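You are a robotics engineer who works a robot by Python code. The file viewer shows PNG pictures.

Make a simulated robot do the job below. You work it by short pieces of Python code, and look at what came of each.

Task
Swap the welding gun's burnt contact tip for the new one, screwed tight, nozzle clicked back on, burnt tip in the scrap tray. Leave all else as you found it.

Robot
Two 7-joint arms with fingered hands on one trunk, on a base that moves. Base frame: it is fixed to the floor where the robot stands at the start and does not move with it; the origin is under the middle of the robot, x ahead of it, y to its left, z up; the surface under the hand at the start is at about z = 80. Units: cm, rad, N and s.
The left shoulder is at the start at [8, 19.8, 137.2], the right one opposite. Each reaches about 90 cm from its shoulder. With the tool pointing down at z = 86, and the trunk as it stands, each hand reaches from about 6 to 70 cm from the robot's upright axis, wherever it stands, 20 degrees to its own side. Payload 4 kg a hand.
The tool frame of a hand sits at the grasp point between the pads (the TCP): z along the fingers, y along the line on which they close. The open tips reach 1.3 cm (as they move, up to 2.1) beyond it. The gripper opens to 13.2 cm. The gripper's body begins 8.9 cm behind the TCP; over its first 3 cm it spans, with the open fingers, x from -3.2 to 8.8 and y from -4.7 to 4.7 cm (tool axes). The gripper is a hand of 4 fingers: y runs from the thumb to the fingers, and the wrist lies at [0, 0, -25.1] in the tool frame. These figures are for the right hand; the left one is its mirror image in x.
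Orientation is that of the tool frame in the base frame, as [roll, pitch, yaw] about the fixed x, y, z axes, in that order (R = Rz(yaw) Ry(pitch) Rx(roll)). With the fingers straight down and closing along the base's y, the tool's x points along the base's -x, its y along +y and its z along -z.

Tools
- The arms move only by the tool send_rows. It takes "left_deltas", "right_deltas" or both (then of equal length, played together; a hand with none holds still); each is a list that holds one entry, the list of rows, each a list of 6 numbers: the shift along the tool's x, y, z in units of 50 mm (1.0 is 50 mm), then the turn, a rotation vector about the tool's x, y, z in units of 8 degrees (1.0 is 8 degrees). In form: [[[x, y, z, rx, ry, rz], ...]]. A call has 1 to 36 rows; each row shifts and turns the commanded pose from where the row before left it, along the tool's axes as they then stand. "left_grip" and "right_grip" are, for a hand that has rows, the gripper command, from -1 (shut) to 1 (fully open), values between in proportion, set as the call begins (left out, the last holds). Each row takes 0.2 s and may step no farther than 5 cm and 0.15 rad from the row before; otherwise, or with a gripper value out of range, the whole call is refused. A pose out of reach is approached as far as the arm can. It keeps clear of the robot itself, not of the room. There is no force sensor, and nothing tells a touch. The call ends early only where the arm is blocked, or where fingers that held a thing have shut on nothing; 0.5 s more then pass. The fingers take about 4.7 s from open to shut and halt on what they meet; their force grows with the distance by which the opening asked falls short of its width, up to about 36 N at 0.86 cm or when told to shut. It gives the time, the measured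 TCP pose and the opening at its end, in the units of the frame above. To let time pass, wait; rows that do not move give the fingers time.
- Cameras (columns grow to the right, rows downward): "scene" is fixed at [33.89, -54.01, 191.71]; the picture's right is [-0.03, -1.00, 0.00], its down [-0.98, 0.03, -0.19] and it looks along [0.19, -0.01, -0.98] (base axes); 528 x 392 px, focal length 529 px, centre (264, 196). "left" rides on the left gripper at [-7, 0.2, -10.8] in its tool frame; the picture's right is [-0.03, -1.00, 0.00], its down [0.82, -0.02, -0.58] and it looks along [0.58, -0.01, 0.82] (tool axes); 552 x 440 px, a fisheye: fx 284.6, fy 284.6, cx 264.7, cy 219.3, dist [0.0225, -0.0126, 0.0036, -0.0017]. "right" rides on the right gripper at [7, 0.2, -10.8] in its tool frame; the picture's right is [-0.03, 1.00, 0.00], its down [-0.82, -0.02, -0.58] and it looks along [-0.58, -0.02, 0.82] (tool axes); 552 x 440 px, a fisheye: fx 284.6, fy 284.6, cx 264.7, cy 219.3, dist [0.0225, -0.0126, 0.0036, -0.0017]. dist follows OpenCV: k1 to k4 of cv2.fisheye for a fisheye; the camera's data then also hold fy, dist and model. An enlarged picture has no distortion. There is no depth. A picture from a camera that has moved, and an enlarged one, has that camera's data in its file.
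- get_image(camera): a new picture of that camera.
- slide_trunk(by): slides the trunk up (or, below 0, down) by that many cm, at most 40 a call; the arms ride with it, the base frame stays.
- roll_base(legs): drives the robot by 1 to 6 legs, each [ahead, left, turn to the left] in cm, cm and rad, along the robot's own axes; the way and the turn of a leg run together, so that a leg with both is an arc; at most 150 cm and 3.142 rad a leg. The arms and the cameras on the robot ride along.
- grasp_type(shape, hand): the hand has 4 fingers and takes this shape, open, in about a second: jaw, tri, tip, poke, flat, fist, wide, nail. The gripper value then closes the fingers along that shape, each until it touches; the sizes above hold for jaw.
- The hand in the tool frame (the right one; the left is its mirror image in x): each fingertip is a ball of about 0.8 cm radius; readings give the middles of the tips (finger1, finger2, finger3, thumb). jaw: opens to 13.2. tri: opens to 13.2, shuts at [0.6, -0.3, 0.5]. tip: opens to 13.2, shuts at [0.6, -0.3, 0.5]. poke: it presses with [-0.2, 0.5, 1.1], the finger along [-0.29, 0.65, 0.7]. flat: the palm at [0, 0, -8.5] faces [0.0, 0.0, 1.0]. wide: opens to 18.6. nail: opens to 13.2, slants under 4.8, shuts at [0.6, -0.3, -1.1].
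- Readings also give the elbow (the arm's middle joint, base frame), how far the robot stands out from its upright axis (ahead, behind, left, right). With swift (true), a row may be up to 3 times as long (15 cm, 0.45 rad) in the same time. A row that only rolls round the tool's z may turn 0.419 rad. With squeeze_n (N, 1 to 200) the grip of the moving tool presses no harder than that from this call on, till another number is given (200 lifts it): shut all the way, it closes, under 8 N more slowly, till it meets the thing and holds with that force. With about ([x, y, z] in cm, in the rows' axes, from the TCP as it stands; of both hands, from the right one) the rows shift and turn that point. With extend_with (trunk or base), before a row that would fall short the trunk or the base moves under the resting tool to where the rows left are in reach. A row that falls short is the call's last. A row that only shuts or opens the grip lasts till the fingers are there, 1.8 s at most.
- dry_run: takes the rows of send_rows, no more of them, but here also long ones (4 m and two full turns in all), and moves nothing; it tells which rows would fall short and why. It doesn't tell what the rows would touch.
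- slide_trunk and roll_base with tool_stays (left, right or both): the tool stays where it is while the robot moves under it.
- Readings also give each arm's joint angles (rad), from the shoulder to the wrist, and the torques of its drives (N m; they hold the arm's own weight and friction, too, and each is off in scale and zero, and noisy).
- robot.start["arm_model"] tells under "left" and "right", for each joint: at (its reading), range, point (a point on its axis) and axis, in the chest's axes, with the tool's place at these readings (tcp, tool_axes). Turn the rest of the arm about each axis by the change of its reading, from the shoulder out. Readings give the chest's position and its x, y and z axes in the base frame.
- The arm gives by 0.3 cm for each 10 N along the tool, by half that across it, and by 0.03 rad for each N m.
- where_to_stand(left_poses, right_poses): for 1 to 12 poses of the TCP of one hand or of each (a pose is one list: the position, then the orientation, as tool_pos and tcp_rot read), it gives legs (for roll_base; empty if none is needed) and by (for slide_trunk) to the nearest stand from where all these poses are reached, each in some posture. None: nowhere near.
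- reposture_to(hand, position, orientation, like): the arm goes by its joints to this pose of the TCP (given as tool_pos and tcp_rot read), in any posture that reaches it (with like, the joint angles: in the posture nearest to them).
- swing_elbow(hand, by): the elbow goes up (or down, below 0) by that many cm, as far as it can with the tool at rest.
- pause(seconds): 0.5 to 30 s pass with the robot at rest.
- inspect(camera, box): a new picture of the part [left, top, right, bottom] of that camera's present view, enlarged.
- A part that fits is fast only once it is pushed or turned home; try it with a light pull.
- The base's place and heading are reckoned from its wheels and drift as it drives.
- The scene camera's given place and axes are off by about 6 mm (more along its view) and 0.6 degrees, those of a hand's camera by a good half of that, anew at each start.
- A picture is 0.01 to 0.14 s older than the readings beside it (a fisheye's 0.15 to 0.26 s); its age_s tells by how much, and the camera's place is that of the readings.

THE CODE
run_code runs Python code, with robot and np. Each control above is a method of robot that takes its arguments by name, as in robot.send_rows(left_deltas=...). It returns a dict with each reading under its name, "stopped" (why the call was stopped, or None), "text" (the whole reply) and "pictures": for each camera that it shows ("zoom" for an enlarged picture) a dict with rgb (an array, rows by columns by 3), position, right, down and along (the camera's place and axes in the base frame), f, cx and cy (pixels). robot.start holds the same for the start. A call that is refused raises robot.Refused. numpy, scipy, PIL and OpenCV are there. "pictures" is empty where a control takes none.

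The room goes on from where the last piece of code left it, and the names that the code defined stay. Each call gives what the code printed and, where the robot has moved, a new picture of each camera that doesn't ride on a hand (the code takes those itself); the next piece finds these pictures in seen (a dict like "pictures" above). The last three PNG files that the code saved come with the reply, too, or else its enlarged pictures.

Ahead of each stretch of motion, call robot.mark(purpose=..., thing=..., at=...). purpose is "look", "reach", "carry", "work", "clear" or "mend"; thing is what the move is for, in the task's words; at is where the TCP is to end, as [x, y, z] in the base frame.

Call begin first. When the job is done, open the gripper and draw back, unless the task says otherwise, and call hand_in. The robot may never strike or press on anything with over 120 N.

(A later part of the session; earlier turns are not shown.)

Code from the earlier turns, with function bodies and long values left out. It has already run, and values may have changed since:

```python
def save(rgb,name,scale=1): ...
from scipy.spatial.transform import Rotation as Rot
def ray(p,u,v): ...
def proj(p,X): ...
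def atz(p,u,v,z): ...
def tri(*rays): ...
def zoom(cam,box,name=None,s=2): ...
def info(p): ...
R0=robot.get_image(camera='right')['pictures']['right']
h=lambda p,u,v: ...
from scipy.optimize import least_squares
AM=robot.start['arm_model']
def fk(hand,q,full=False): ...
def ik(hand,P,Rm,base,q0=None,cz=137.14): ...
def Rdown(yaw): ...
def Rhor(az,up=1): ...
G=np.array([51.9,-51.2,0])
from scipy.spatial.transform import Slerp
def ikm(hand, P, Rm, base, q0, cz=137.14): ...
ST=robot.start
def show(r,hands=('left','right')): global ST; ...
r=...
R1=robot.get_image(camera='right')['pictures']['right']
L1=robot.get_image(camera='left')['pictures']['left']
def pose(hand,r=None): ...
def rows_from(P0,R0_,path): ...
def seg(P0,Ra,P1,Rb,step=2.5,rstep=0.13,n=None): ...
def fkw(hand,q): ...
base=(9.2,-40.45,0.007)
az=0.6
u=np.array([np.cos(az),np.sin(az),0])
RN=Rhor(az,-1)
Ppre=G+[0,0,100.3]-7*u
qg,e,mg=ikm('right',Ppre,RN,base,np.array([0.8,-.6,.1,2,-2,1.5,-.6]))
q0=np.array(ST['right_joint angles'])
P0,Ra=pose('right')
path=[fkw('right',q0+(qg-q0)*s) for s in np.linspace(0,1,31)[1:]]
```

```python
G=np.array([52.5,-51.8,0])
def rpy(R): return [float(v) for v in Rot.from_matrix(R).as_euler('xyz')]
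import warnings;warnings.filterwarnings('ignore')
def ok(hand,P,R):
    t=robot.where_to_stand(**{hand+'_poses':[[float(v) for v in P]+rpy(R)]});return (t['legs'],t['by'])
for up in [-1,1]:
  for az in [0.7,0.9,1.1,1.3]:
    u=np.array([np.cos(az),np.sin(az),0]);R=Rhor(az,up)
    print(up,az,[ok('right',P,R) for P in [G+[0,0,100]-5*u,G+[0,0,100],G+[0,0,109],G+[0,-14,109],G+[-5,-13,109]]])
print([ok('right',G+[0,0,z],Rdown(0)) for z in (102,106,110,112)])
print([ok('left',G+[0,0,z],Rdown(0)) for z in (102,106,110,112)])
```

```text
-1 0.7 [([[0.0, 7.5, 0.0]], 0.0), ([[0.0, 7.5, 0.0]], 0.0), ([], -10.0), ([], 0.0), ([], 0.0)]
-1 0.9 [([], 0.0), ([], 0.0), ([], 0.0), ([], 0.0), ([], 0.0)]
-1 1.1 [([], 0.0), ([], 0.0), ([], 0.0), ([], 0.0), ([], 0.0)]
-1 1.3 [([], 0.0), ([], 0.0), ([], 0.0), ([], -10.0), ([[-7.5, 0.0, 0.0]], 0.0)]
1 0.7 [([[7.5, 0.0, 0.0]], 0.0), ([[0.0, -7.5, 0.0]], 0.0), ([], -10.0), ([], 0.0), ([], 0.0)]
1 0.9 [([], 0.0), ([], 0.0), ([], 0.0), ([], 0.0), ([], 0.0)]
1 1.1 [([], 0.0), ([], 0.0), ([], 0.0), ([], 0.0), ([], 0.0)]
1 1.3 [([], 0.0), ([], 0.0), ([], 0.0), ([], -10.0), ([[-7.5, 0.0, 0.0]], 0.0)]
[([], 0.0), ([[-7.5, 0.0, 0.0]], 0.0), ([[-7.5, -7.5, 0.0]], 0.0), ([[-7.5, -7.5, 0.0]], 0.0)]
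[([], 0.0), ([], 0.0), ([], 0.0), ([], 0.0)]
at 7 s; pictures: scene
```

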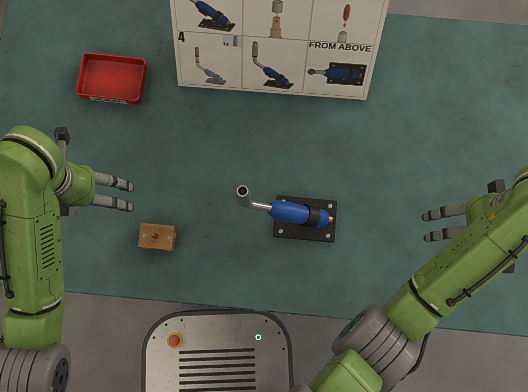

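```python
az=1.0;u=np.array([np.cos(az),np.sin(az),0]);RN=Rhor(az,-1)
Ppre=G+[0,0,100.3]-6*u
# fast batch FK
def fkb(hand,Q):
    m=AM[hand];N=len(Q);R=np.tile(np.eye(3),(N,1,1));t=np.zeros((N,3))
    for i in range(7):
        a=np.array(m['axis'][i]);a=a/np.linalg.norm(a);p=np.array(m['point'][i])
        Ri=Rot.from_rotvec(np.outer(Q[:,i]-m['at'][i],a)).as_matrix()
        t=np.einsum('nij,nj->ni',R,p-Ri@p)+t;R=R@Ri
    C=np.array(ST['chest axes']).T
    return (R@np.array(m['tcp'])+t)@C.T+ST['chest position'],C@R@np.array(m['tool_axes']).T
def optpath(hand,q0,qg,N=14,zmin=99):
    lo,hi=np.array(AM[hand]['range']).T;lo=lo+.12;hi=hi-.12
    Q0=np.clip(np.linspace(q0,qg,N+2)[1:-1],lo+1e-3,hi-1e-3)
    def f(x):
        Q=np.vstack([q0,x.reshape(N,7),qg]);P,R=fkb(hand,Q)
        dR=Rot.from_matrix(R[:-1].transpose(0,2,1)@R[1:]).as_rotvec()
        return np.r_[np.diff(P,axis=0).ravel(),25*dR.ravel(),6*np.diff(Q,axis=0).ravel(),np.minimum(P[1:-1,2]-zmin,0)]
    s=least_squares(f,Q0.ravel(),bounds=(np.tile(lo,N),np.tile(hi,N)),max_nfev=40)
    return np.vstack([q0,s.x.reshape(N,7),qg])
from scipy.interpolate import CubicSpline
cands={}
for nm,up,w in [('A',-1,(-2.3,2.2,-.8)),('B',-1,(2.3,-2.2,-2.4)),('C',1,(2.3,-2.2,.7))]:
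    qg,e,mg=ikm('right',Ppre,Rhor(az,up),base,np.r_[0.8,-.3,.2,1.7,w])
    Q=optpath('right',q0,qg);Qf=CubicSpline(np.linspace(0,1,len(Q)),Q)(np.linspace(0,1,31));P,R=fkb('right',Qf)
    ang=np.linalg.norm(Rot.from_matrix(R[:-1].transpose(0,2,1)@R[1:]).as_rotvec(),axis=1)
    print(nm,qg,'len',np.linalg.norm(np.diff(P,axis=0),axis=1).sum(),'ang',ang.sum(),ang.max())
    for i in range(0,31,5): print('  ',P[i],R[i][:,2],Qf[i])
    path=list(zip(P[1:],R[1:]));path[-1]=(Ppre,Rhor(az,up));cands[nm]=(path,qg)
    print(robot.dry_run(right_deltas=[rows_from(P0,Ra,path)])['text'])
```

```text
A [ 0.786 -0.337  0.167  1.729 -2.365  2.225 -0.802] len 42.42435808906369 ang 4.8476056962191825 0.17459763611951856
   [ 46.211 -91.774  98.804] [ 0.    -0.001 -1.   ] [ 0.843 -0.061  0.953  1.168  1.848  2.859 -0.565]
   [ 45.898 -89.532 101.591] [-0.446 -0.583 -0.679] [ 0.368 -0.102  0.881  1.156  1.056  2.744 -0.555]
   [ 45.261 -85.713 105.628] [-0.539 -0.841  0.058] [ 0.12   0.005  0.48   1.102  0.313  2.742 -0.667]
   [ 45.053 -79.744 109.217] [-0.272 -0.607  0.747] [ 0.139  0.069  0.098  1.044 -0.396  2.742 -0.829]
   [ 46.    -71.679 109.458] [ 0.111 -0.006  0.994] [ 0.43   0.053 -0.067  1.028 -1.214  2.725 -1.004]
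   [ 47.796 -63.677 105.753] [0.407 0.601 0.688] [ 0.76  -0.078 -0.011  1.267 -1.893  2.537 -0.991]
   [ 49.206 -56.758 100.295] [ 0.539  0.842 -0.   ] [ 0.786 -0.337  0.167  1.729 -2.365  2.225 -0.802]
every row is in reach
right fingertips at the last pose, as now bent (base frame): [[43.3, -52.5, 98.5], [43.3, -52.5, 102.1], [55.7, -60.5, 102.1], [55.7, -60.5, 98.5]]
B [ 0.786 -0.326  0.145  1.743  2.361 -2.225 -2.355] len 41.33816059323096 ang 5.791857327479714 0.2040078441268085
   [ 46.211 -91.774  98.804] [ 0.    -0.001 -1.   ] [ 0.843 -0.061  0.953  1.168  1.848  2.859 -0.565]
   [ 45.23  -91.608 100.924] [ 0.004 -0.641 -0.768] [ 0.52  -0.386  0.798  1.693  1.838  2.085 -0.609]
   [ 44.348 -90.563 103.857] [ 0.403 -0.865 -0.298] [ 0.493 -0.674  0.411  2.094  2.002  0.998 -0.63 ]
   [ 44.506 -85.481 105.917] [ 0.764 -0.626  0.154] [ 0.9   -0.698  0.09   2.083  2.548 -0.374 -1.127]
   [ 46.698 -75.818 105.566] [ 0.86  -0.147  0.49 ] [ 1.016 -0.503 -0.023  1.78   2.742 -1.368 -1.54 ]
   [ 48.545 -65.717 103.597] [0.76  0.458 0.461] [ 0.97  -0.319 -0.001  1.6    2.721 -2.019 -1.92 ]
   [ 49.205 -56.76  100.296] [ 0.539  0.842 -0.   ] [ 0.786 -0.326  0.145  1.743  2.361 -2.225 -2.355]
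right hand would fall short: row 11, 12, 13, 14, 15, 16, 17, 18, 19, 20, 21, 22, 23, 24, 25, 26, 27, 28, 29, 30 (row 11: the arm would meet the robot's body; short by 0.9 cm and 0.227 rad; another posture of the arm reaches the last pose; with extend_with the robot looks for a place from which the rows are in reach)
right fingertips at the last pose, as now bent (base frame): [[43.3, -52.5, 98.5], [43.3, -52.5, 102.1], [55.7, -60.5, 102.1], [55.7, -60.5, 98.5]]
C [ 0.786 -0.358  0.209  1.704  2.36  -2.225  0.778] len 35.68074564341308 ang 3.836388742881 0.13683361779785627
   [ 46.211 -91.774  98.804] [ 0.    -0.001 -1.   ] [ 0.843 -0.061  0.953  1.168  1.848  2.859 -0.565]
   [ 47.88  -86.172  98.962] [ 0.244 -0.387 -0.889] [ 0.603 -0.506  0.894  1.734  2.255  2.071 -0.198]
   [ 49.156 -80.365  98.97 ] [ 0.586 -0.554 -0.591] [ 0.373 -0.872  0.703  2.006  2.449  1.14   0.1  ]
   [ 49.883 -74.232  99.082] [ 0.881 -0.419 -0.219] [ 0.356 -0.985  0.483  1.963  2.407  0.169  0.35 ]
   [ 50.504 -67.505  99.46 ] [ 0.996 -0.055  0.072] [ 0.66  -0.852  0.323  1.808  2.281 -0.806  0.532]
   [ 50.376 -61.627  99.961] [0.884 0.44  0.158] [ 0.877 -0.603  0.236  1.708  2.28  -1.648  0.662]
   [ 49.206 -56.758 100.294] [ 0.539  0.842 -0.   ] [ 0.786 -0.358  0.209  1.704  2.36  -2.225  0.778]
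right hand would fall short: row 11, 12, 13, 14, 15, 16, 17, 18, 19, 20, 21, 22, 23, 24, 25, 26, 27, 28, 29, 30 (row 11: the arm would meet the robot's body; short by 1.2 cm and 0.122 rad; another posture of the arm reaches the last pose; with extend_with the robot looks for a place from which the rows are in reach)
right fingertips at the last pose, as now bent (base frame): [[55.7, -60.5, 102.1], [55.7, -60.5, 98.5], [43.3, -52.5, 98.5], [43.2, -52.5, 102.1]]
at 7 s; pictures: scene
```

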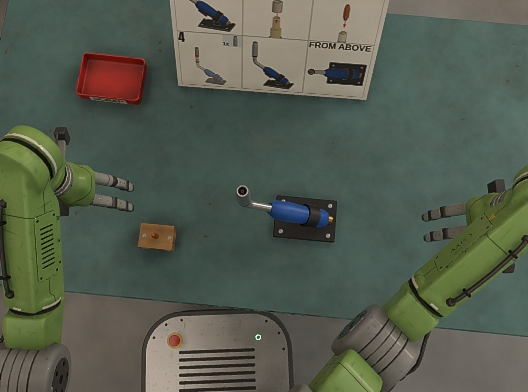

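```python
def optpath(hand,q0,qg,N=14):
    lo,hi=np.array(AM[hand]['range']).T;lo=lo+.12;hi=hi-.12;lo[1]=-0.36
    Q0=np.clip(np.linspace(q0,qg,N+2)[1:-1],lo+1e-3,hi-1e-3)
    def f(x):
        Q=np.vstack([q0,x.reshape(N,7),qg]);P,R=fkb(hand,Q);W=P-25.1*R[:,:,2]
        dR=Rot.from_matrix(R[:-1].transpose(0,2,1)@R[1:]).as_rotvec()
        return np.r_[np.diff(P,axis=0).ravel(),20*dR.ravel(),6*np.diff(Q,axis=0).ravel(),2*np.minimum(P[1:-1,2]-99,0),2*np.minimum(W[1:-1,2]-101,0),2*np.maximum(P[1:-1,0]-64,0)]
    s=least_squares(f,Q0.ravel(),bounds=(np.tile(lo,N),np.tile(hi,N)),max_nfev=60)
    return np.vstack([q0,s.x.reshape(N,7),qg])
for nm,up,w in [('A',-1,(-2.3,2.2,-.8)),('C',1,(2.3,-2.2,.7))]:
    qg,e,mg=ikm('right',Ppre,Rhor(az,up),base,np.r_[0.8,-.3,.2,1.7,w])
    Q=optpath('right',q0,qg);Qf=CubicSpline(np.linspace(0,1,len(Q)),Q)(np.linspace(0,1,37));P,R=fkb('right',Qf)
    ang=np.linalg.norm(Rot.from_matrix(R[:-1].transpose(0,2,1)@R[1:]).as_rotvec(),axis=1)
    print(nm,qg,'len',np.linalg.norm(np.diff(P,axis=0),axis=1).sum(),'ang',ang.sum(),ang.max())
    for i in range(0,37,4): print('  ',P[i],R[i][:,2],Qf[i])
    path=list(zip(P[1:],R[1:]));path[-1]=(Ppre,Rhor(az,up));cands[nm]=(path,qg)
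    print(robot.dry_run(right_deltas=[rows_from(P0,Ra,path)])['text'])
```

```text
A [ 0.786 -0.337  0.167  1.729 -2.365  2.225 -0.802] len 62.179857385885605 ang 4.72621527557722 0.1544274286494175
   [ 46.211 -91.774  98.804] [ 0.    -0.001 -1.   ] [ 0.843 -0.061  0.953  1.168  1.848  2.859 -0.565]
   [ 45.992 -90.558 103.103] [-0.278 -0.479 -0.833] [ 0.489 -0.165  0.982  1.279  1.296  2.739 -0.457]
   [ 45.419 -88.373 108.212] [-0.48  -0.773 -0.415] [ 0.229 -0.097  0.774  1.306  0.68   2.742 -0.496]
   [ 44.813 -85.183 113.64 ] [-0.576 -0.81   0.113] [ 0.124  0.022  0.481  1.292  0.141  2.742 -0.565]
   [ 44.49  -80.875 118.727] [-0.565 -0.576  0.591] [ 0.163  0.122  0.227  1.269 -0.366  2.742 -0.649]
   [ 44.803 -75.715 122.638] [-0.468 -0.127  0.875] [ 0.319  0.176  0.088  1.267 -0.888  2.742 -0.734]
   [ 45.83  -70.367 122.774] [-0.248  0.396  0.884] [ 0.54   0.161  0.057  1.323 -1.428  2.741 -0.792]
   [ 47.215 -65.336 117.571] [0.074 0.741 0.667] [ 0.718  0.044  0.077  1.455 -1.875  2.686 -0.824]
   [ 48.477 -60.768 109.61 ] [0.352 0.87  0.345] [ 0.804 -0.133  0.121  1.607 -2.191  2.535 -0.839]
   [ 49.206 -56.758 100.295] [ 0.539  0.842 -0.   ] [ 0.786 -0.337  0.167  1.729 -2.365  2.225 -0.802]
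every row is in reach
right fingertips at the last pose, as now bent (base frame): [[43.2, -52.5, 98.5], [43.2, -52.4, 102.1], [55.7, -60.5, 102.2], [55.7, -60.5, 98.6]]
C [ 0.786 -0.358  0.209  1.704  2.36  -2.225  0.778] len 40.52288982083505 ang 3.8666397067265135 0.11012844107659475
   [ 46.211 -91.774  98.804] [ 0.    -0.001 -1.   ] [ 0.843 -0.061  0.953  1.168  1.848  2.859 -0.565]
   [ 48.761 -88.595  99.082] [ 0.128 -0.309 -0.942] [ 0.647 -0.209  0.735  1.659  2.041  2.413 -0.337]
   [ 51.118 -85.281  99.377] [ 0.329 -0.537 -0.777] [ 0.444 -0.312  0.446  2.021  2.178  1.897 -0.125]
   [ 53.28  -81.863  99.785] [ 0.561 -0.632 -0.535] [ 0.279 -0.36   0.098  2.243  2.237  1.319  0.081]
   [ 55.107 -78.281 100.333] [ 0.778 -0.569 -0.265] [ 0.227 -0.36  -0.218  2.316  2.205  0.694  0.294]
   [ 56.364 -74.419 101.141] [ 0.934 -0.355 -0.035] [ 0.351 -0.36  -0.338  2.245  2.088  0.028  0.513]
   [ 56.063 -70.064 102.438] [ 0.997 -0.044  0.066] [ 0.592 -0.36  -0.334  2.201  1.966 -0.643  0.715]
   [ 54.317 -65.44  102.83 ] [0.953 0.293 0.078] [ 0.789 -0.36  -0.219  2.116  2.032 -1.276  0.785]
   [ 51.964 -60.996 102.14 ] [0.794 0.606 0.049] [ 0.847 -0.36  -0.01   1.939  2.182 -1.799  0.802]
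   [ 49.206 -56.758 100.294] [ 0.539  0.842 -0.   ] [ 0.786 -0.358  0.209  1.704  2.36  -2.225  0.778]
right hand would fall short: row 15, 16, 17, 18, 19, 20, 21, 22, 23, 24, 25, 26, 27, 28, 29, 30, 31, 32, 33, 34, 35, 36 (row 15: the arm would meet the robot's body; short by 0.4 cm and 0.035 rad; another posture of the arm reaches the last pose; with extend_with the robot looks for a place from which the rows are in reach)
right fingertips at the last pose, as now bent (base frame): [[55.7, -60.5, 102.1], [55.7, -60.5, 98.5], [43.2, -52.4, 98.5], [43.2, -52.4, 102.1]]
at 7 s; pictures: scene
```

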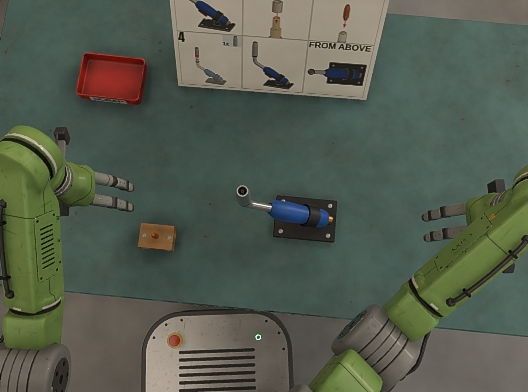

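```python
path,qg=cands['A']
Ps=np.array([P0]+[p for p,_ in path]);Rs=Rot.from_matrix([Ra]+[R for _,R in path])
ang=np.r_[0,np.cumsum((Rs[:-1].inv()*Rs[1:]).magnitude())]
s=np.linspace(0,ang[-1],37)[1:]
path=list(zip(np.c_[[np.interp(s,ang,Ps[:,k]) for k in range(3)]].T,Slerp(ang,Rs)(np.minimum(s,ang[-1])).as_matrix()))
CMD={'left':pose('left'),'right':pose('right')}
def g(w): return float(2*w/13.2-1)
def go(hand,path,grip=None,dry=False,quiet=False,**kw):
    rows=rows_from(*CMD[hand],path)
    if dry: t=robot.dry_run(**{hand+'_deltas':[rows]})['text'];print(t);return t
    a={hand+'_deltas':[rows]}
    if grip is not None:a[hand+'_grip']=grip
    r=robot.send_rows(**a,**kw)
    CMD[hand]=(np.array(path[-1][0],float),path[-1][1])
    global ST;ST=r
    if not quiet: show(r,(hand,))
    P,R=pose(hand,r)
    if not quiet or r['stopped']: print('     err',P-CMD[hand][0],Rot.from_matrix(R@CMD[hand][1].T).as_rotvec())
    if r['stopped']: print(r['text']);CMD[hand]=(P,R)
    return r
t=go('right',path,dry=True)
if t.startswith('every'):
    robot.mark(purpose='reach',thing='nozzle',at=[52.5,-51.8,100.3])
    r=go('right',path,grip=g(5.5));print(r['text'])
    R2=robot.get_image(camera='right')['pictures']['right'];save(R2['rgb'],'a.png',2)
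    zs2=zoom('scene',[205,165,325,255],'b.png')
```

```text
every row is in reach
right fingertips at the last pose, as now bent (base frame): [[43.3, -52.5, 98.5], [43.3, -52.5, 102.1], [55.7, -60.5, 102.2], [55.7, -60.5, 98.6]]
t 15.4 stopped None base [9.21, -40.45, 0.007] chest [9.45, -40.32, 137.23]
  right [49.27, -56.86, 100.32] [-1.053, 1.566, -0.047] gap 5.52 
     q [0.787, -0.314, 0.117, 1.766, -2.365, 2.232, -0.803] 
     tq [-0.3, 2.81, 8.78, 8.32, 0.93, 0.55, -0.02] 
     tips [[1.8, 3.48, 0.52], [-1.82, 3.51, 0.47], [-1.74, -3.47, 0.53], [1.84, -3.64, 0.51]]
     err [ 0.012 -0.011  0.02 ] [-0.    -0.005  0.006]
time_s: 15.4
left_tool_pos: [53.15, -23.77, 98.69]
left_tcp_rot: [3.139, -0.001, -3.134]
left_finger_gap: 13.19
left_shape: jaw
left_fingertips: [[-1.8, 7.44, 0.51], [1.77, 7.42, 0.51], [1.85, -7.39, 0.44], [-1.74, -7.35, 0.43]]
left_joint angles: [-0.098, -0.44, 1.243, 1.25, 1.868, 2.838, -2.747]
left_joint torques: [1.15, 8.93, 11.57, 5.66, 0.26, -0.13, -0.28]
left_elbow: [24.45, -20.97, 112.98]
right_tool_pos: [49.27, -56.86, 100.32]
right_tcp_rot: [-1.053, 1.566, -0.047]
right_finger_gap: 5.52
right_shape: jaw
right_fingertips: [[1.8, 3.48, 0.52], [-1.82, 3.51, 0.47], [-1.74, -3.47, 0.53], [1.84, -3.64, 0.51]]
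right_joint angles: [0.787, -0.314, 0.117, 1.766, -2.365, 2.232, -0.803]
right_joint torques: [-0.3, 2.81, 8.78, 8.32, 0.93, 0.55, -0.02]
right_elbow: [14.02, -56.54, 103.77]
right joints allow a turn about the tool's z of: [3.84, -2.094]
trunk travel left (down, up): [-78.2, 5.8]
robot x, y, heading: [9.21, -40.45, 0.007]
stands out: [53.5, 27.5, 27.5, 43.3]
chest position: [9.45, -40.32, 137.23]
chest axes: [[1.0, 0.0083, -0.001], [-0.0083, 1.0, 0.0001], [0.001, -0.0001, 1.0]]
at 15 s; pictures: scene, a.png, b.png
```

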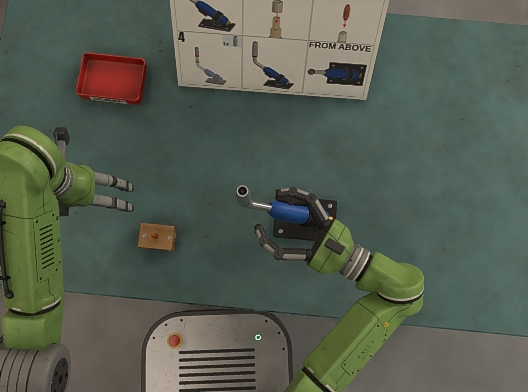

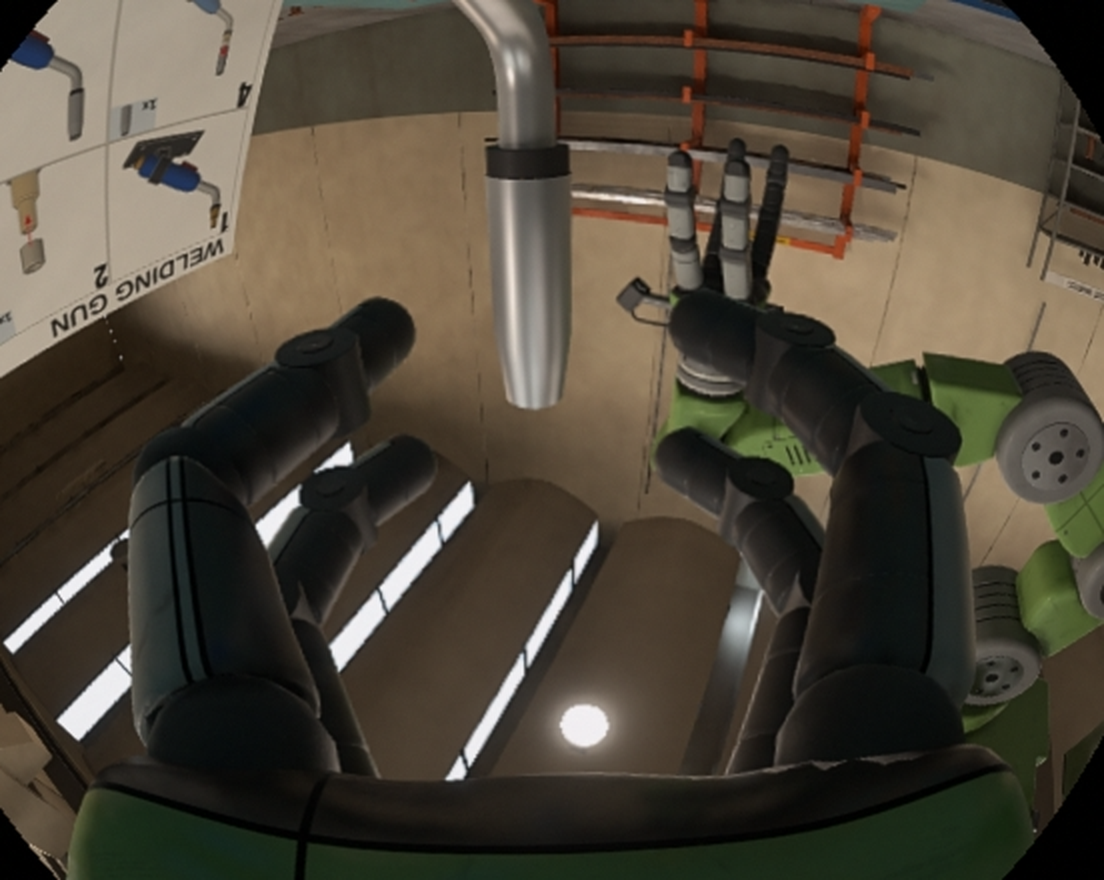

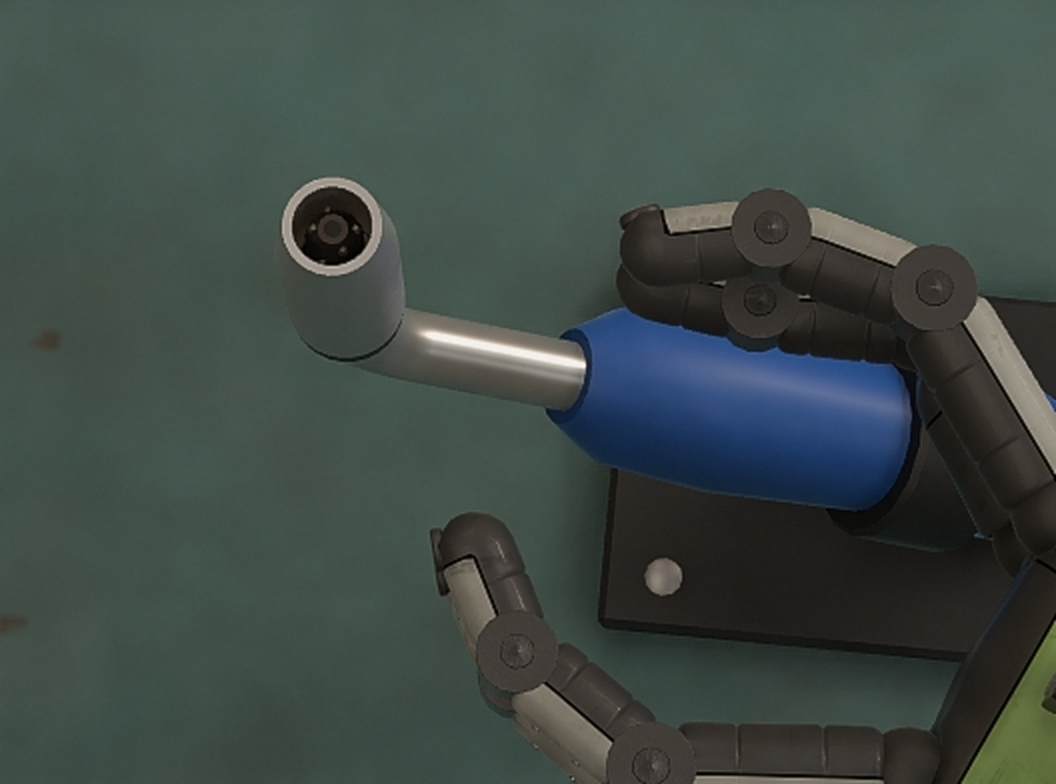

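```python
zr2=zoom('right',[195,70,335,210],'a.png')
zc=zoom('right',[0,40,150,190]);save(zc['rgb'][::-1,::-1],'b.png',2)
zf=zoom('right',[165,110,385,290],'c.png')
print(info(zr2),info(zf),zf['rgb'].shape)
P,R=pose('right')
for t in ST['right_fingertips']:
    X=P+R@t;print(X,proj(zs2,X)*2,proj(zf,X)*2)
```

```text
{'position': array([ 43.35, -65.82,  93.32]), 'right': array([-0.843,  0.537,  0.022]), 'down': array([-0.296, -0.498,  0.815]), 'along': array([0.449, 0.681, 0.579]), 'f': 994.5, 'cx': 274.5, 'cy': 584.5, 'age_s': 0.172} {'position': array([ 43.35, -65.82,  93.32]), 'right': array([-0.843,  0.537,  0.022]), 'down': array([-0.296, -0.498,  0.815]), 'along': array([0.449, 0.681, 0.579]), 'f': 645.2, 'cx': 247.1, 'cy': 327.4, 'age_s': 0.172} (552, 552, 3)
[ 46.617 -54.559  98.507] [524.368 527.729] [856.461 405.063]
[ 46.548 -54.584 102.126] [525.989 506.145] [815.368 712.537]
[ 52.476 -58.269 102.076] [701.    204.276] [183.056 715.276]
[ 52.626 -58.378  98.496] [699.24  232.468] [102.464 418.665]
at 15 s; pictures: a.png, b.png, c.png
```

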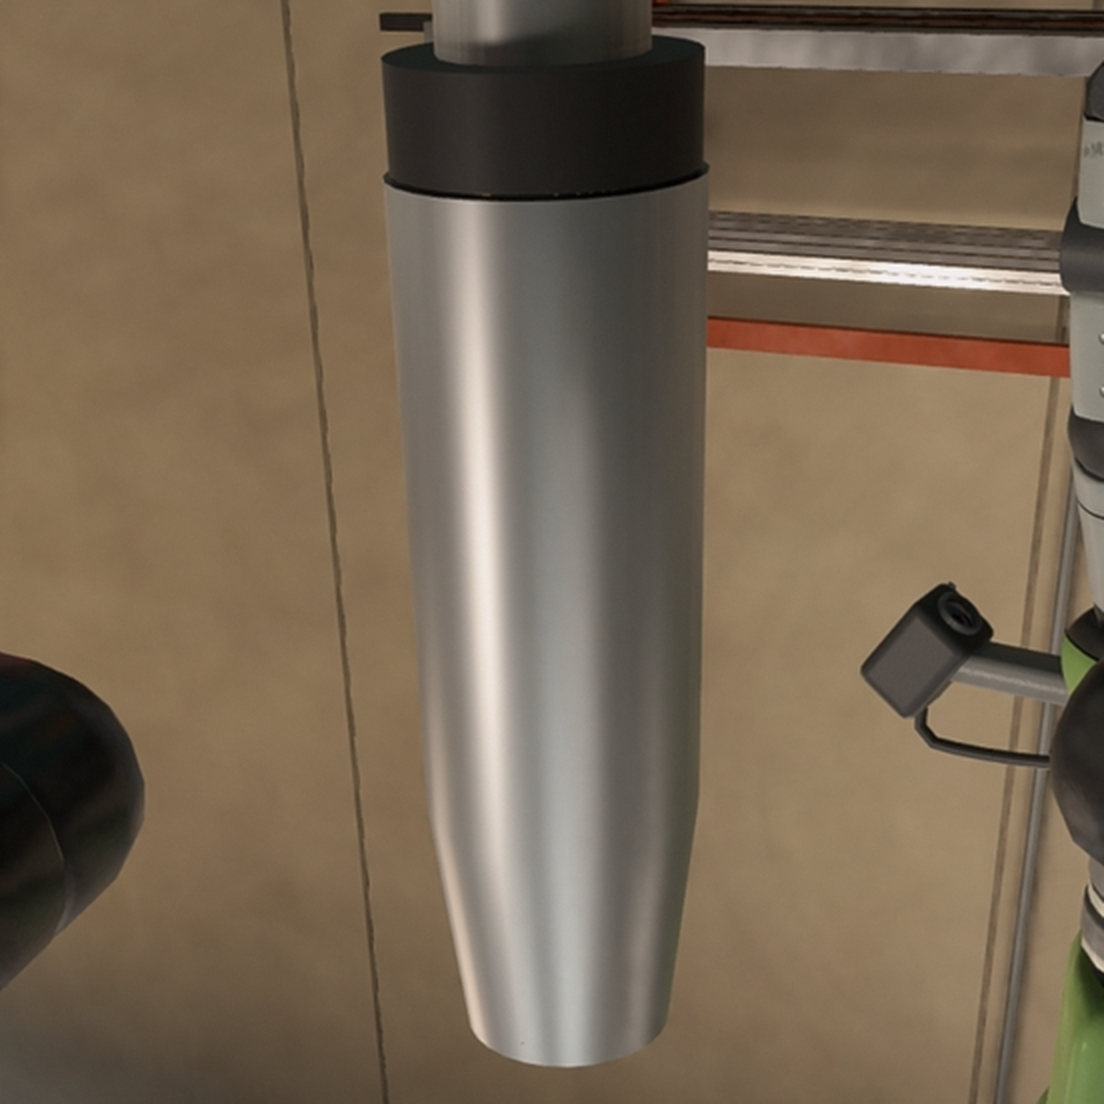

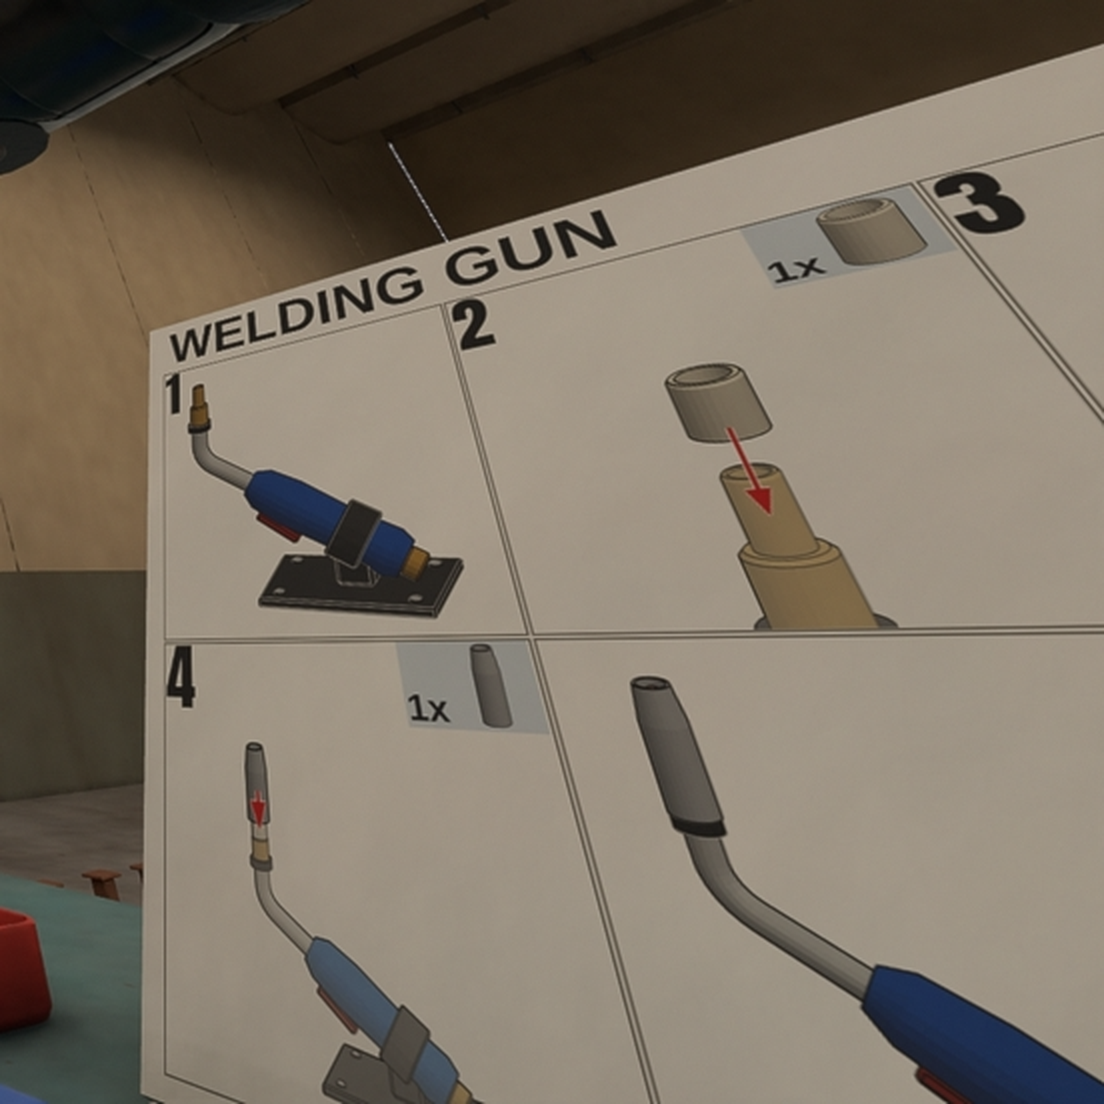

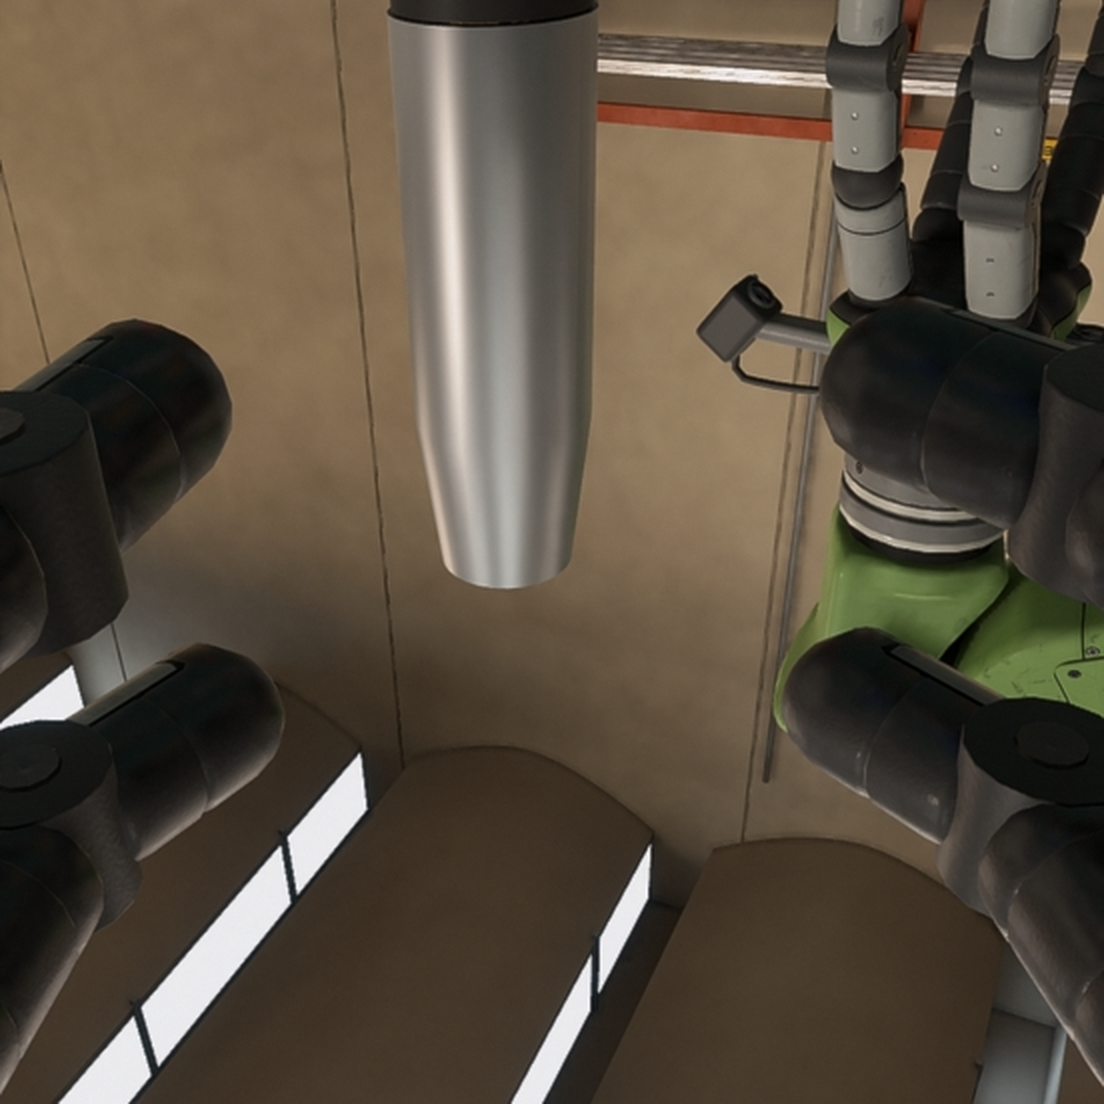

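```python
P,R=pose('right')
obs=np.array([[912,390],[857,700],[210,716],[143,404]])/2
tipsW=[P+R@t for t in ST['right_fingertips']]
def shifted(p,d): q=dict(p);q['position']=p['position']+d;return q
s=least_squares(lambda d:np.r_[np.concatenate([proj(shifted(zf,R@d),X)-o for X,o in zip(tipsW,obs)])/3,d/.35],np.zeros(3));dR_=s.x;print(s.x,s.fun)
c=shifted(zr2,R@dR_)
o,d=h(c,547,172);dep=2.5*c['f']/162;X=o+d*dep/(d@c['along']);print('bottom',X,R.T@(X-P))
def onaxis(c,u_,v_,xy):
    o,d=ray(c,u_,v_);t=((np.array(xy[:2])-o[:2])@d[:2])/(d[:2]@d[:2]);return o+d*t
for nm,uv in [('collar',(543,50)),('cone',(563,805)),('top',(570,1020))]: print(nm,onaxis(c,uv[0]/2,uv[1]/2,X))
a=atz(zs2,478/2,554/2,102.1);b=atz(zs2,661/2,245/2,102.1);off=(tipsW[1]+tipsW[2])/2-(a+b)/2;print(off,np.linalg.norm(a-b),atz(zs2,331/2,226/2,103.9)+off)
```

```text
[-0.201 -0.417  0.154] [-0.545  0.125  0.371  0.968  0.892 -1.224 -0.717  0.123 -0.575 -1.193
  0.439]
bottom [ 52.962 -51.644  96.139] [ 4.197 -0.309  6.373]
collar [ 52.972 -51.65   95.314]
cone [ 52.936 -51.627 101.443]
top [ 52.912 -51.611 103.763]
[ 0.853 -0.902  0.001] 7.145933520965636 [ 52.771 -51.878 103.901]
at 15 s; pictures: none, as the robot has not moved
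```

```python
G=np.array([52.8,-51.85,0])
def to(hand,P,R=None,**kw):
    return seg(*CMD[hand],P,CMD[hand][1] if R is None else R,**kw)
PN=G+[0,0,99.0]-0.45*u
robot.mark(purpose='reach',thing='nozzle',at=PN.tolist())
r=go('right',to('right',PN,step=1.3),grip=g(3.4))
zs3=zoom('scene',[215,172,285,224],'a.png')
zf3=zoom('right',[195,110,345,270],'b.png');print(info(zf3),zf3['rgb'].shape)
```

```text
t 17.0 stopped None base [9.21, -40.45, 0.007] chest [9.47, -40.32, 137.23]
  right [52.68, -52.23, 99.07] [-0.788, 1.569, 0.212] gap 3.43 
     q [0.564, -0.321, 0.115, 1.731, -2.171, 1.885, -0.651] 
     tq [0.38, 2.27, 8.79, 9.45, 0.88, 0.48, -0.03] 
     tips [[1.8, 2.53, 0.54], [-1.82, 2.51, 0.59], [-1.73, -2.49, 0.53], [1.76, -2.57, 0.5]]
     err [ 0.123 -0.001  0.07 ] [ 0.    -0.002  0.   ]
{'position': array([ 46.55, -61.32,  91.97]), 'right': array([-0.839,  0.543,  0.024]), 'down': array([-0.298, -0.497,  0.815]), 'along': array([0.455, 0.677, 0.579]), 'f': 921.9, 'cx': 256.5, 'cy': 381.5, 'age_s': 0.164} (552, 552, 3)
at 17 s; pictures: scene, a.png, b.png
```

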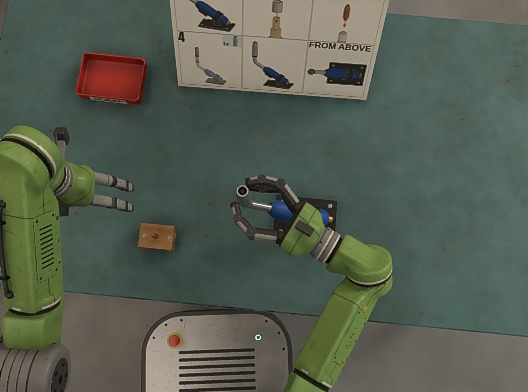

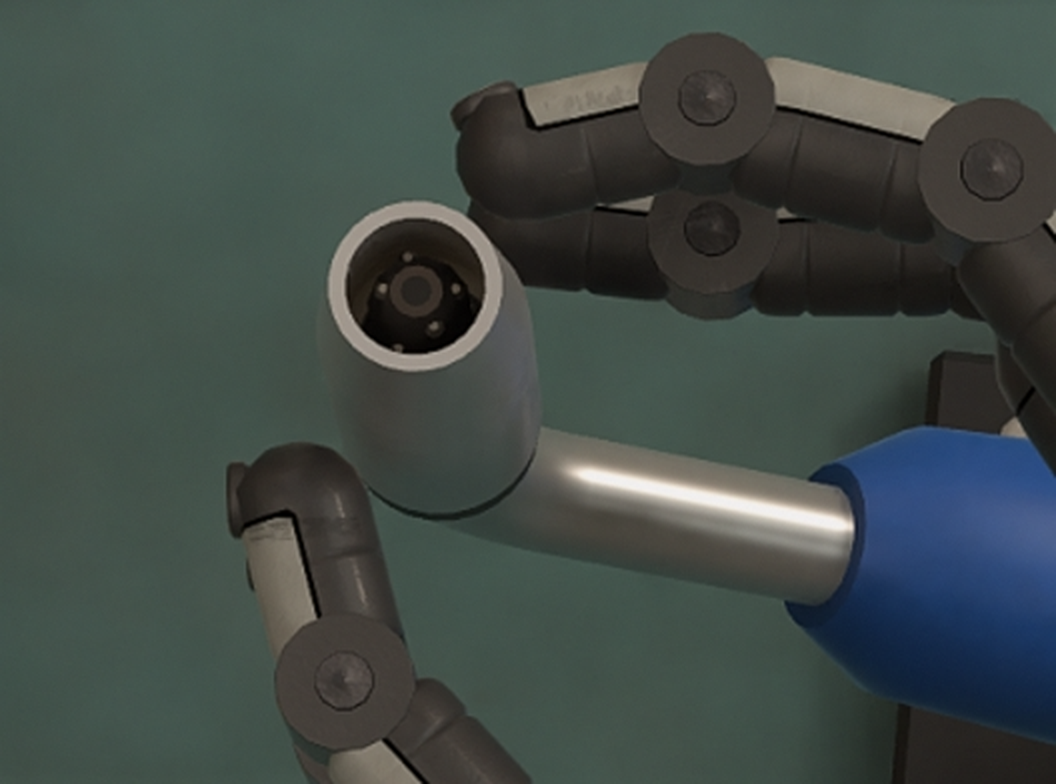

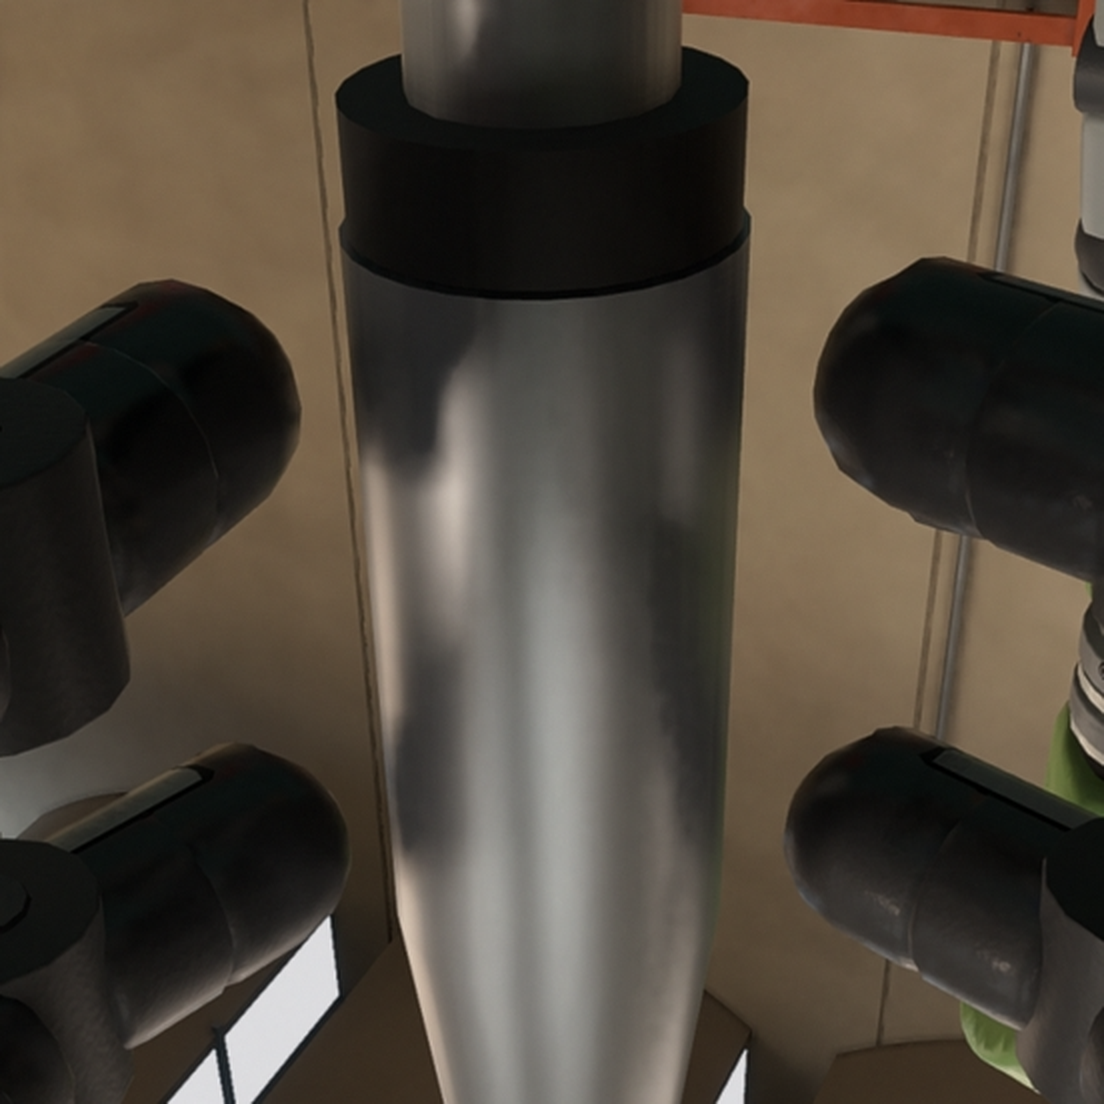

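```python
def hold(hand,n=1): return [CMD[hand]]*n
r=go('right',hold('right'),grip=-1)
NBOX=[195,90,345,290]
zN0=zoom('right',NBOX,'a.png',1.5);PN_meas=pose('right');tqN0=np.array(r['right_joint torques'])
zsN0=zoom('scene',[215,162,285,214])
robot.mark(purpose='work',thing='nozzle',at=(PN+[0,0,9]).tolist())
r=go('right',to('right',PN+[0,0,2.0],step=0.3))
zN1=zoom('right',NBOX,'b.png',1.5)
save(robot.get_image(camera='right')['pictures']['right']['rgb'][::-1,::-1],'c.png',2)
```

```text
t 18.4 stopped None base [9.21, -40.45, 0.007] chest [9.58, -40.42, 137.06]
  right [52.71, -52.19, 99.13] [-1.209, 1.569, -0.215] gap 2.23 
     q [0.562, -0.323, 0.115, 1.733, -2.168, 1.878, -0.649] 
     tq [-0.15, 1.79, 7.99, 8.92, 0.93, 0.86, 0.02] 
     tips [[1.82, 1.52, 0.37], [-1.83, 1.67, 0.41], [-1.88, -1.6, 0.35], [1.84, -1.6, 0.4]]
     err [0.153 0.039 0.13 ] [-0.    -0.002 -0.006]
t 20.3 stopped None base [9.2, -40.45, 0.007] chest [9.45, -40.4, 137.11]
  right [52.54, -52.34, 101.18] [-0.905, 1.566, 0.092] gap 2.19 
     q [0.565, -0.346, 0.145, 1.789, -2.173, 1.888, -0.592] 
     tq [-0.16, 2.63, 8.84, 8.91, 1.05, 0.6, 0.05] 
     tips [[1.82, 1.52, 0.37], [-1.83, 1.67, 0.41], [-1.88, -1.6, 0.35], [1.85, -1.56, 0.44]]
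     err [-0.017 -0.111  0.18 ] [ 0.    -0.005 -0.003]
at 20 s; pictures: scene, a.png, b.png, c.png
```

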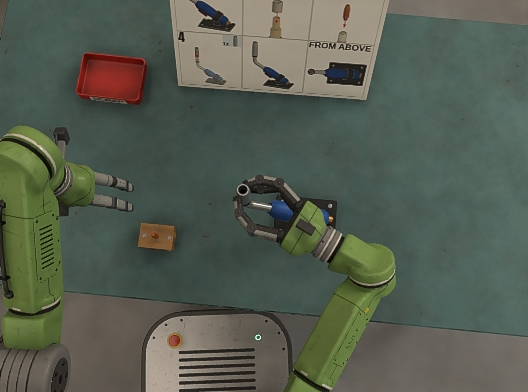

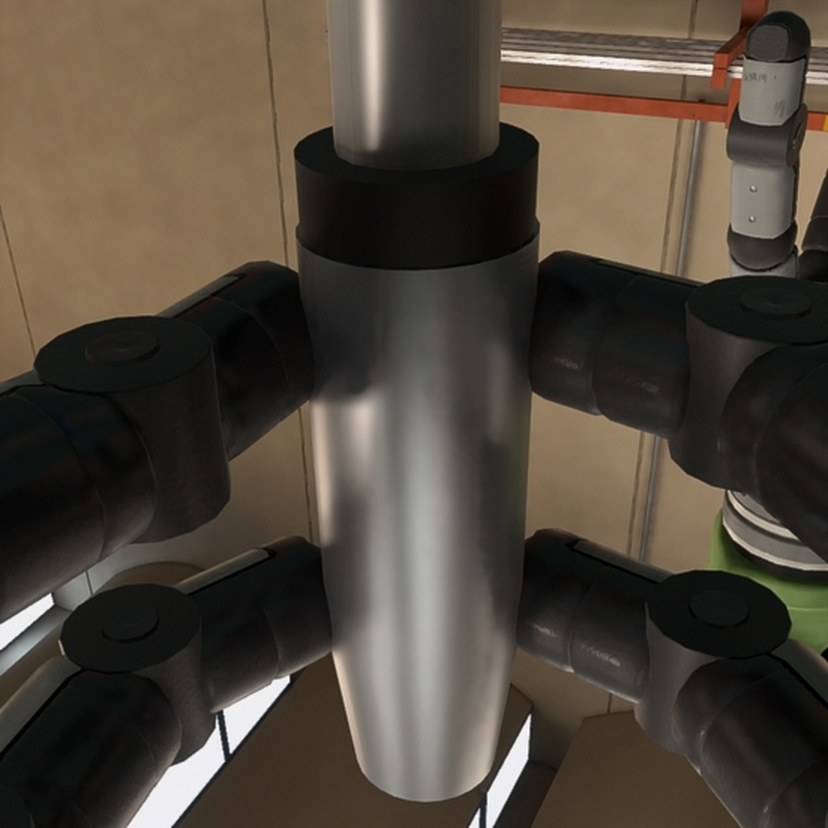

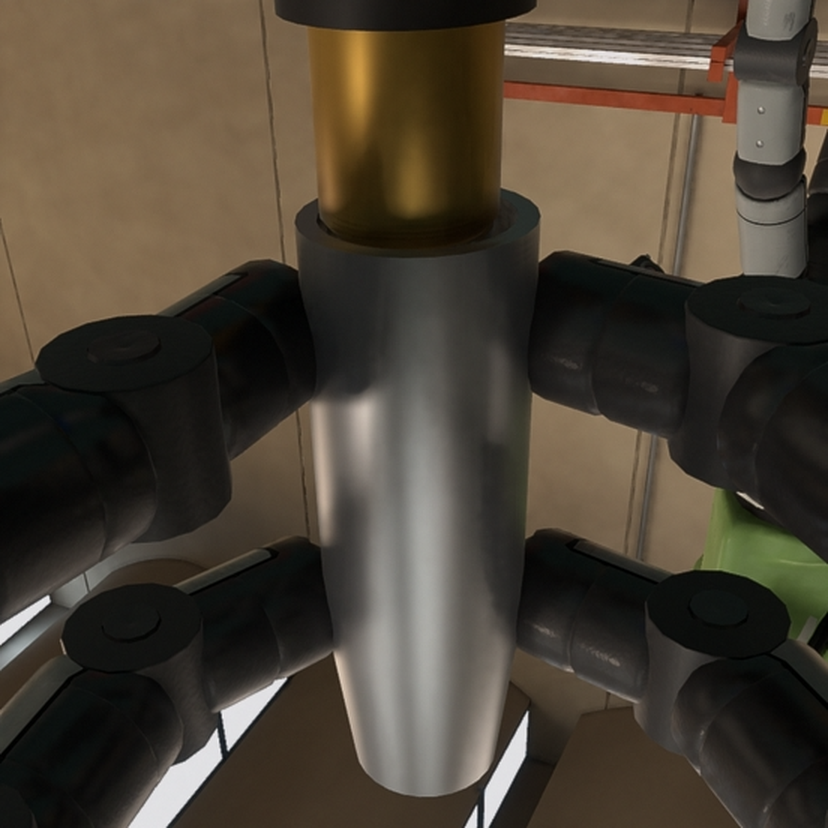

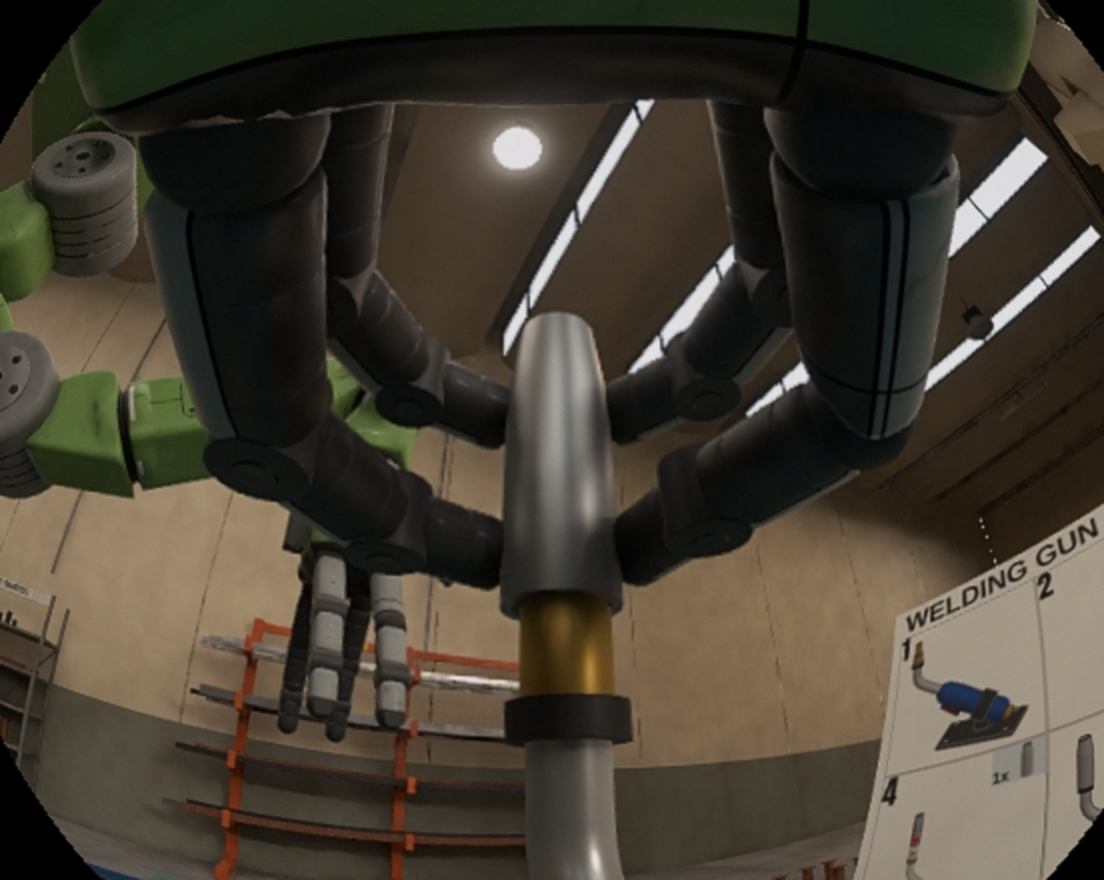

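```python
PN2=PN+[0.08,-0.02,0]
r=go('right',[(PN2+[0,0,2.3],RN)]+seg(PN2+[0,0,2.3],RN,PN2+[0,0,8.4],RN,step=0.7))
zN2=zoom('right',NBOX,'b.png',1.5);PN_top=pose('right')
R3=robot.get_image(camera='right')['pictures']['right'];save(R3['rgb'][::-1,::-1],'c.png',2)
zsN2=zoom('scene',[215,162,285,214],'a.png')
zN2b=zoom('right',[185,0,345,165])
```

```text
t 22.6 stopped None base [9.21, -40.45, 0.007] chest [9.45, -40.39, 137.1]
  right [52.6, -52.28, 107.49] [-1.516, 1.569, -0.519] gap 2.19 
     q [0.565, -0.391, 0.241, 1.937, -2.178, 1.888, -0.391] 
     tq [-0.29, 3.11, 9.66, 9.4, 1.18, 0.33, -0.08] 
     tips [[1.82, 1.52, 0.37], [-1.83, 1.67, 0.41], [-1.88, -1.6, 0.35], [1.85, -1.56, 0.44]]
     err [-0.037 -0.031  0.09 ] [-0.001 -0.002 -0.003]
at 23 s; pictures: scene, b.png, c.png, a.png
```

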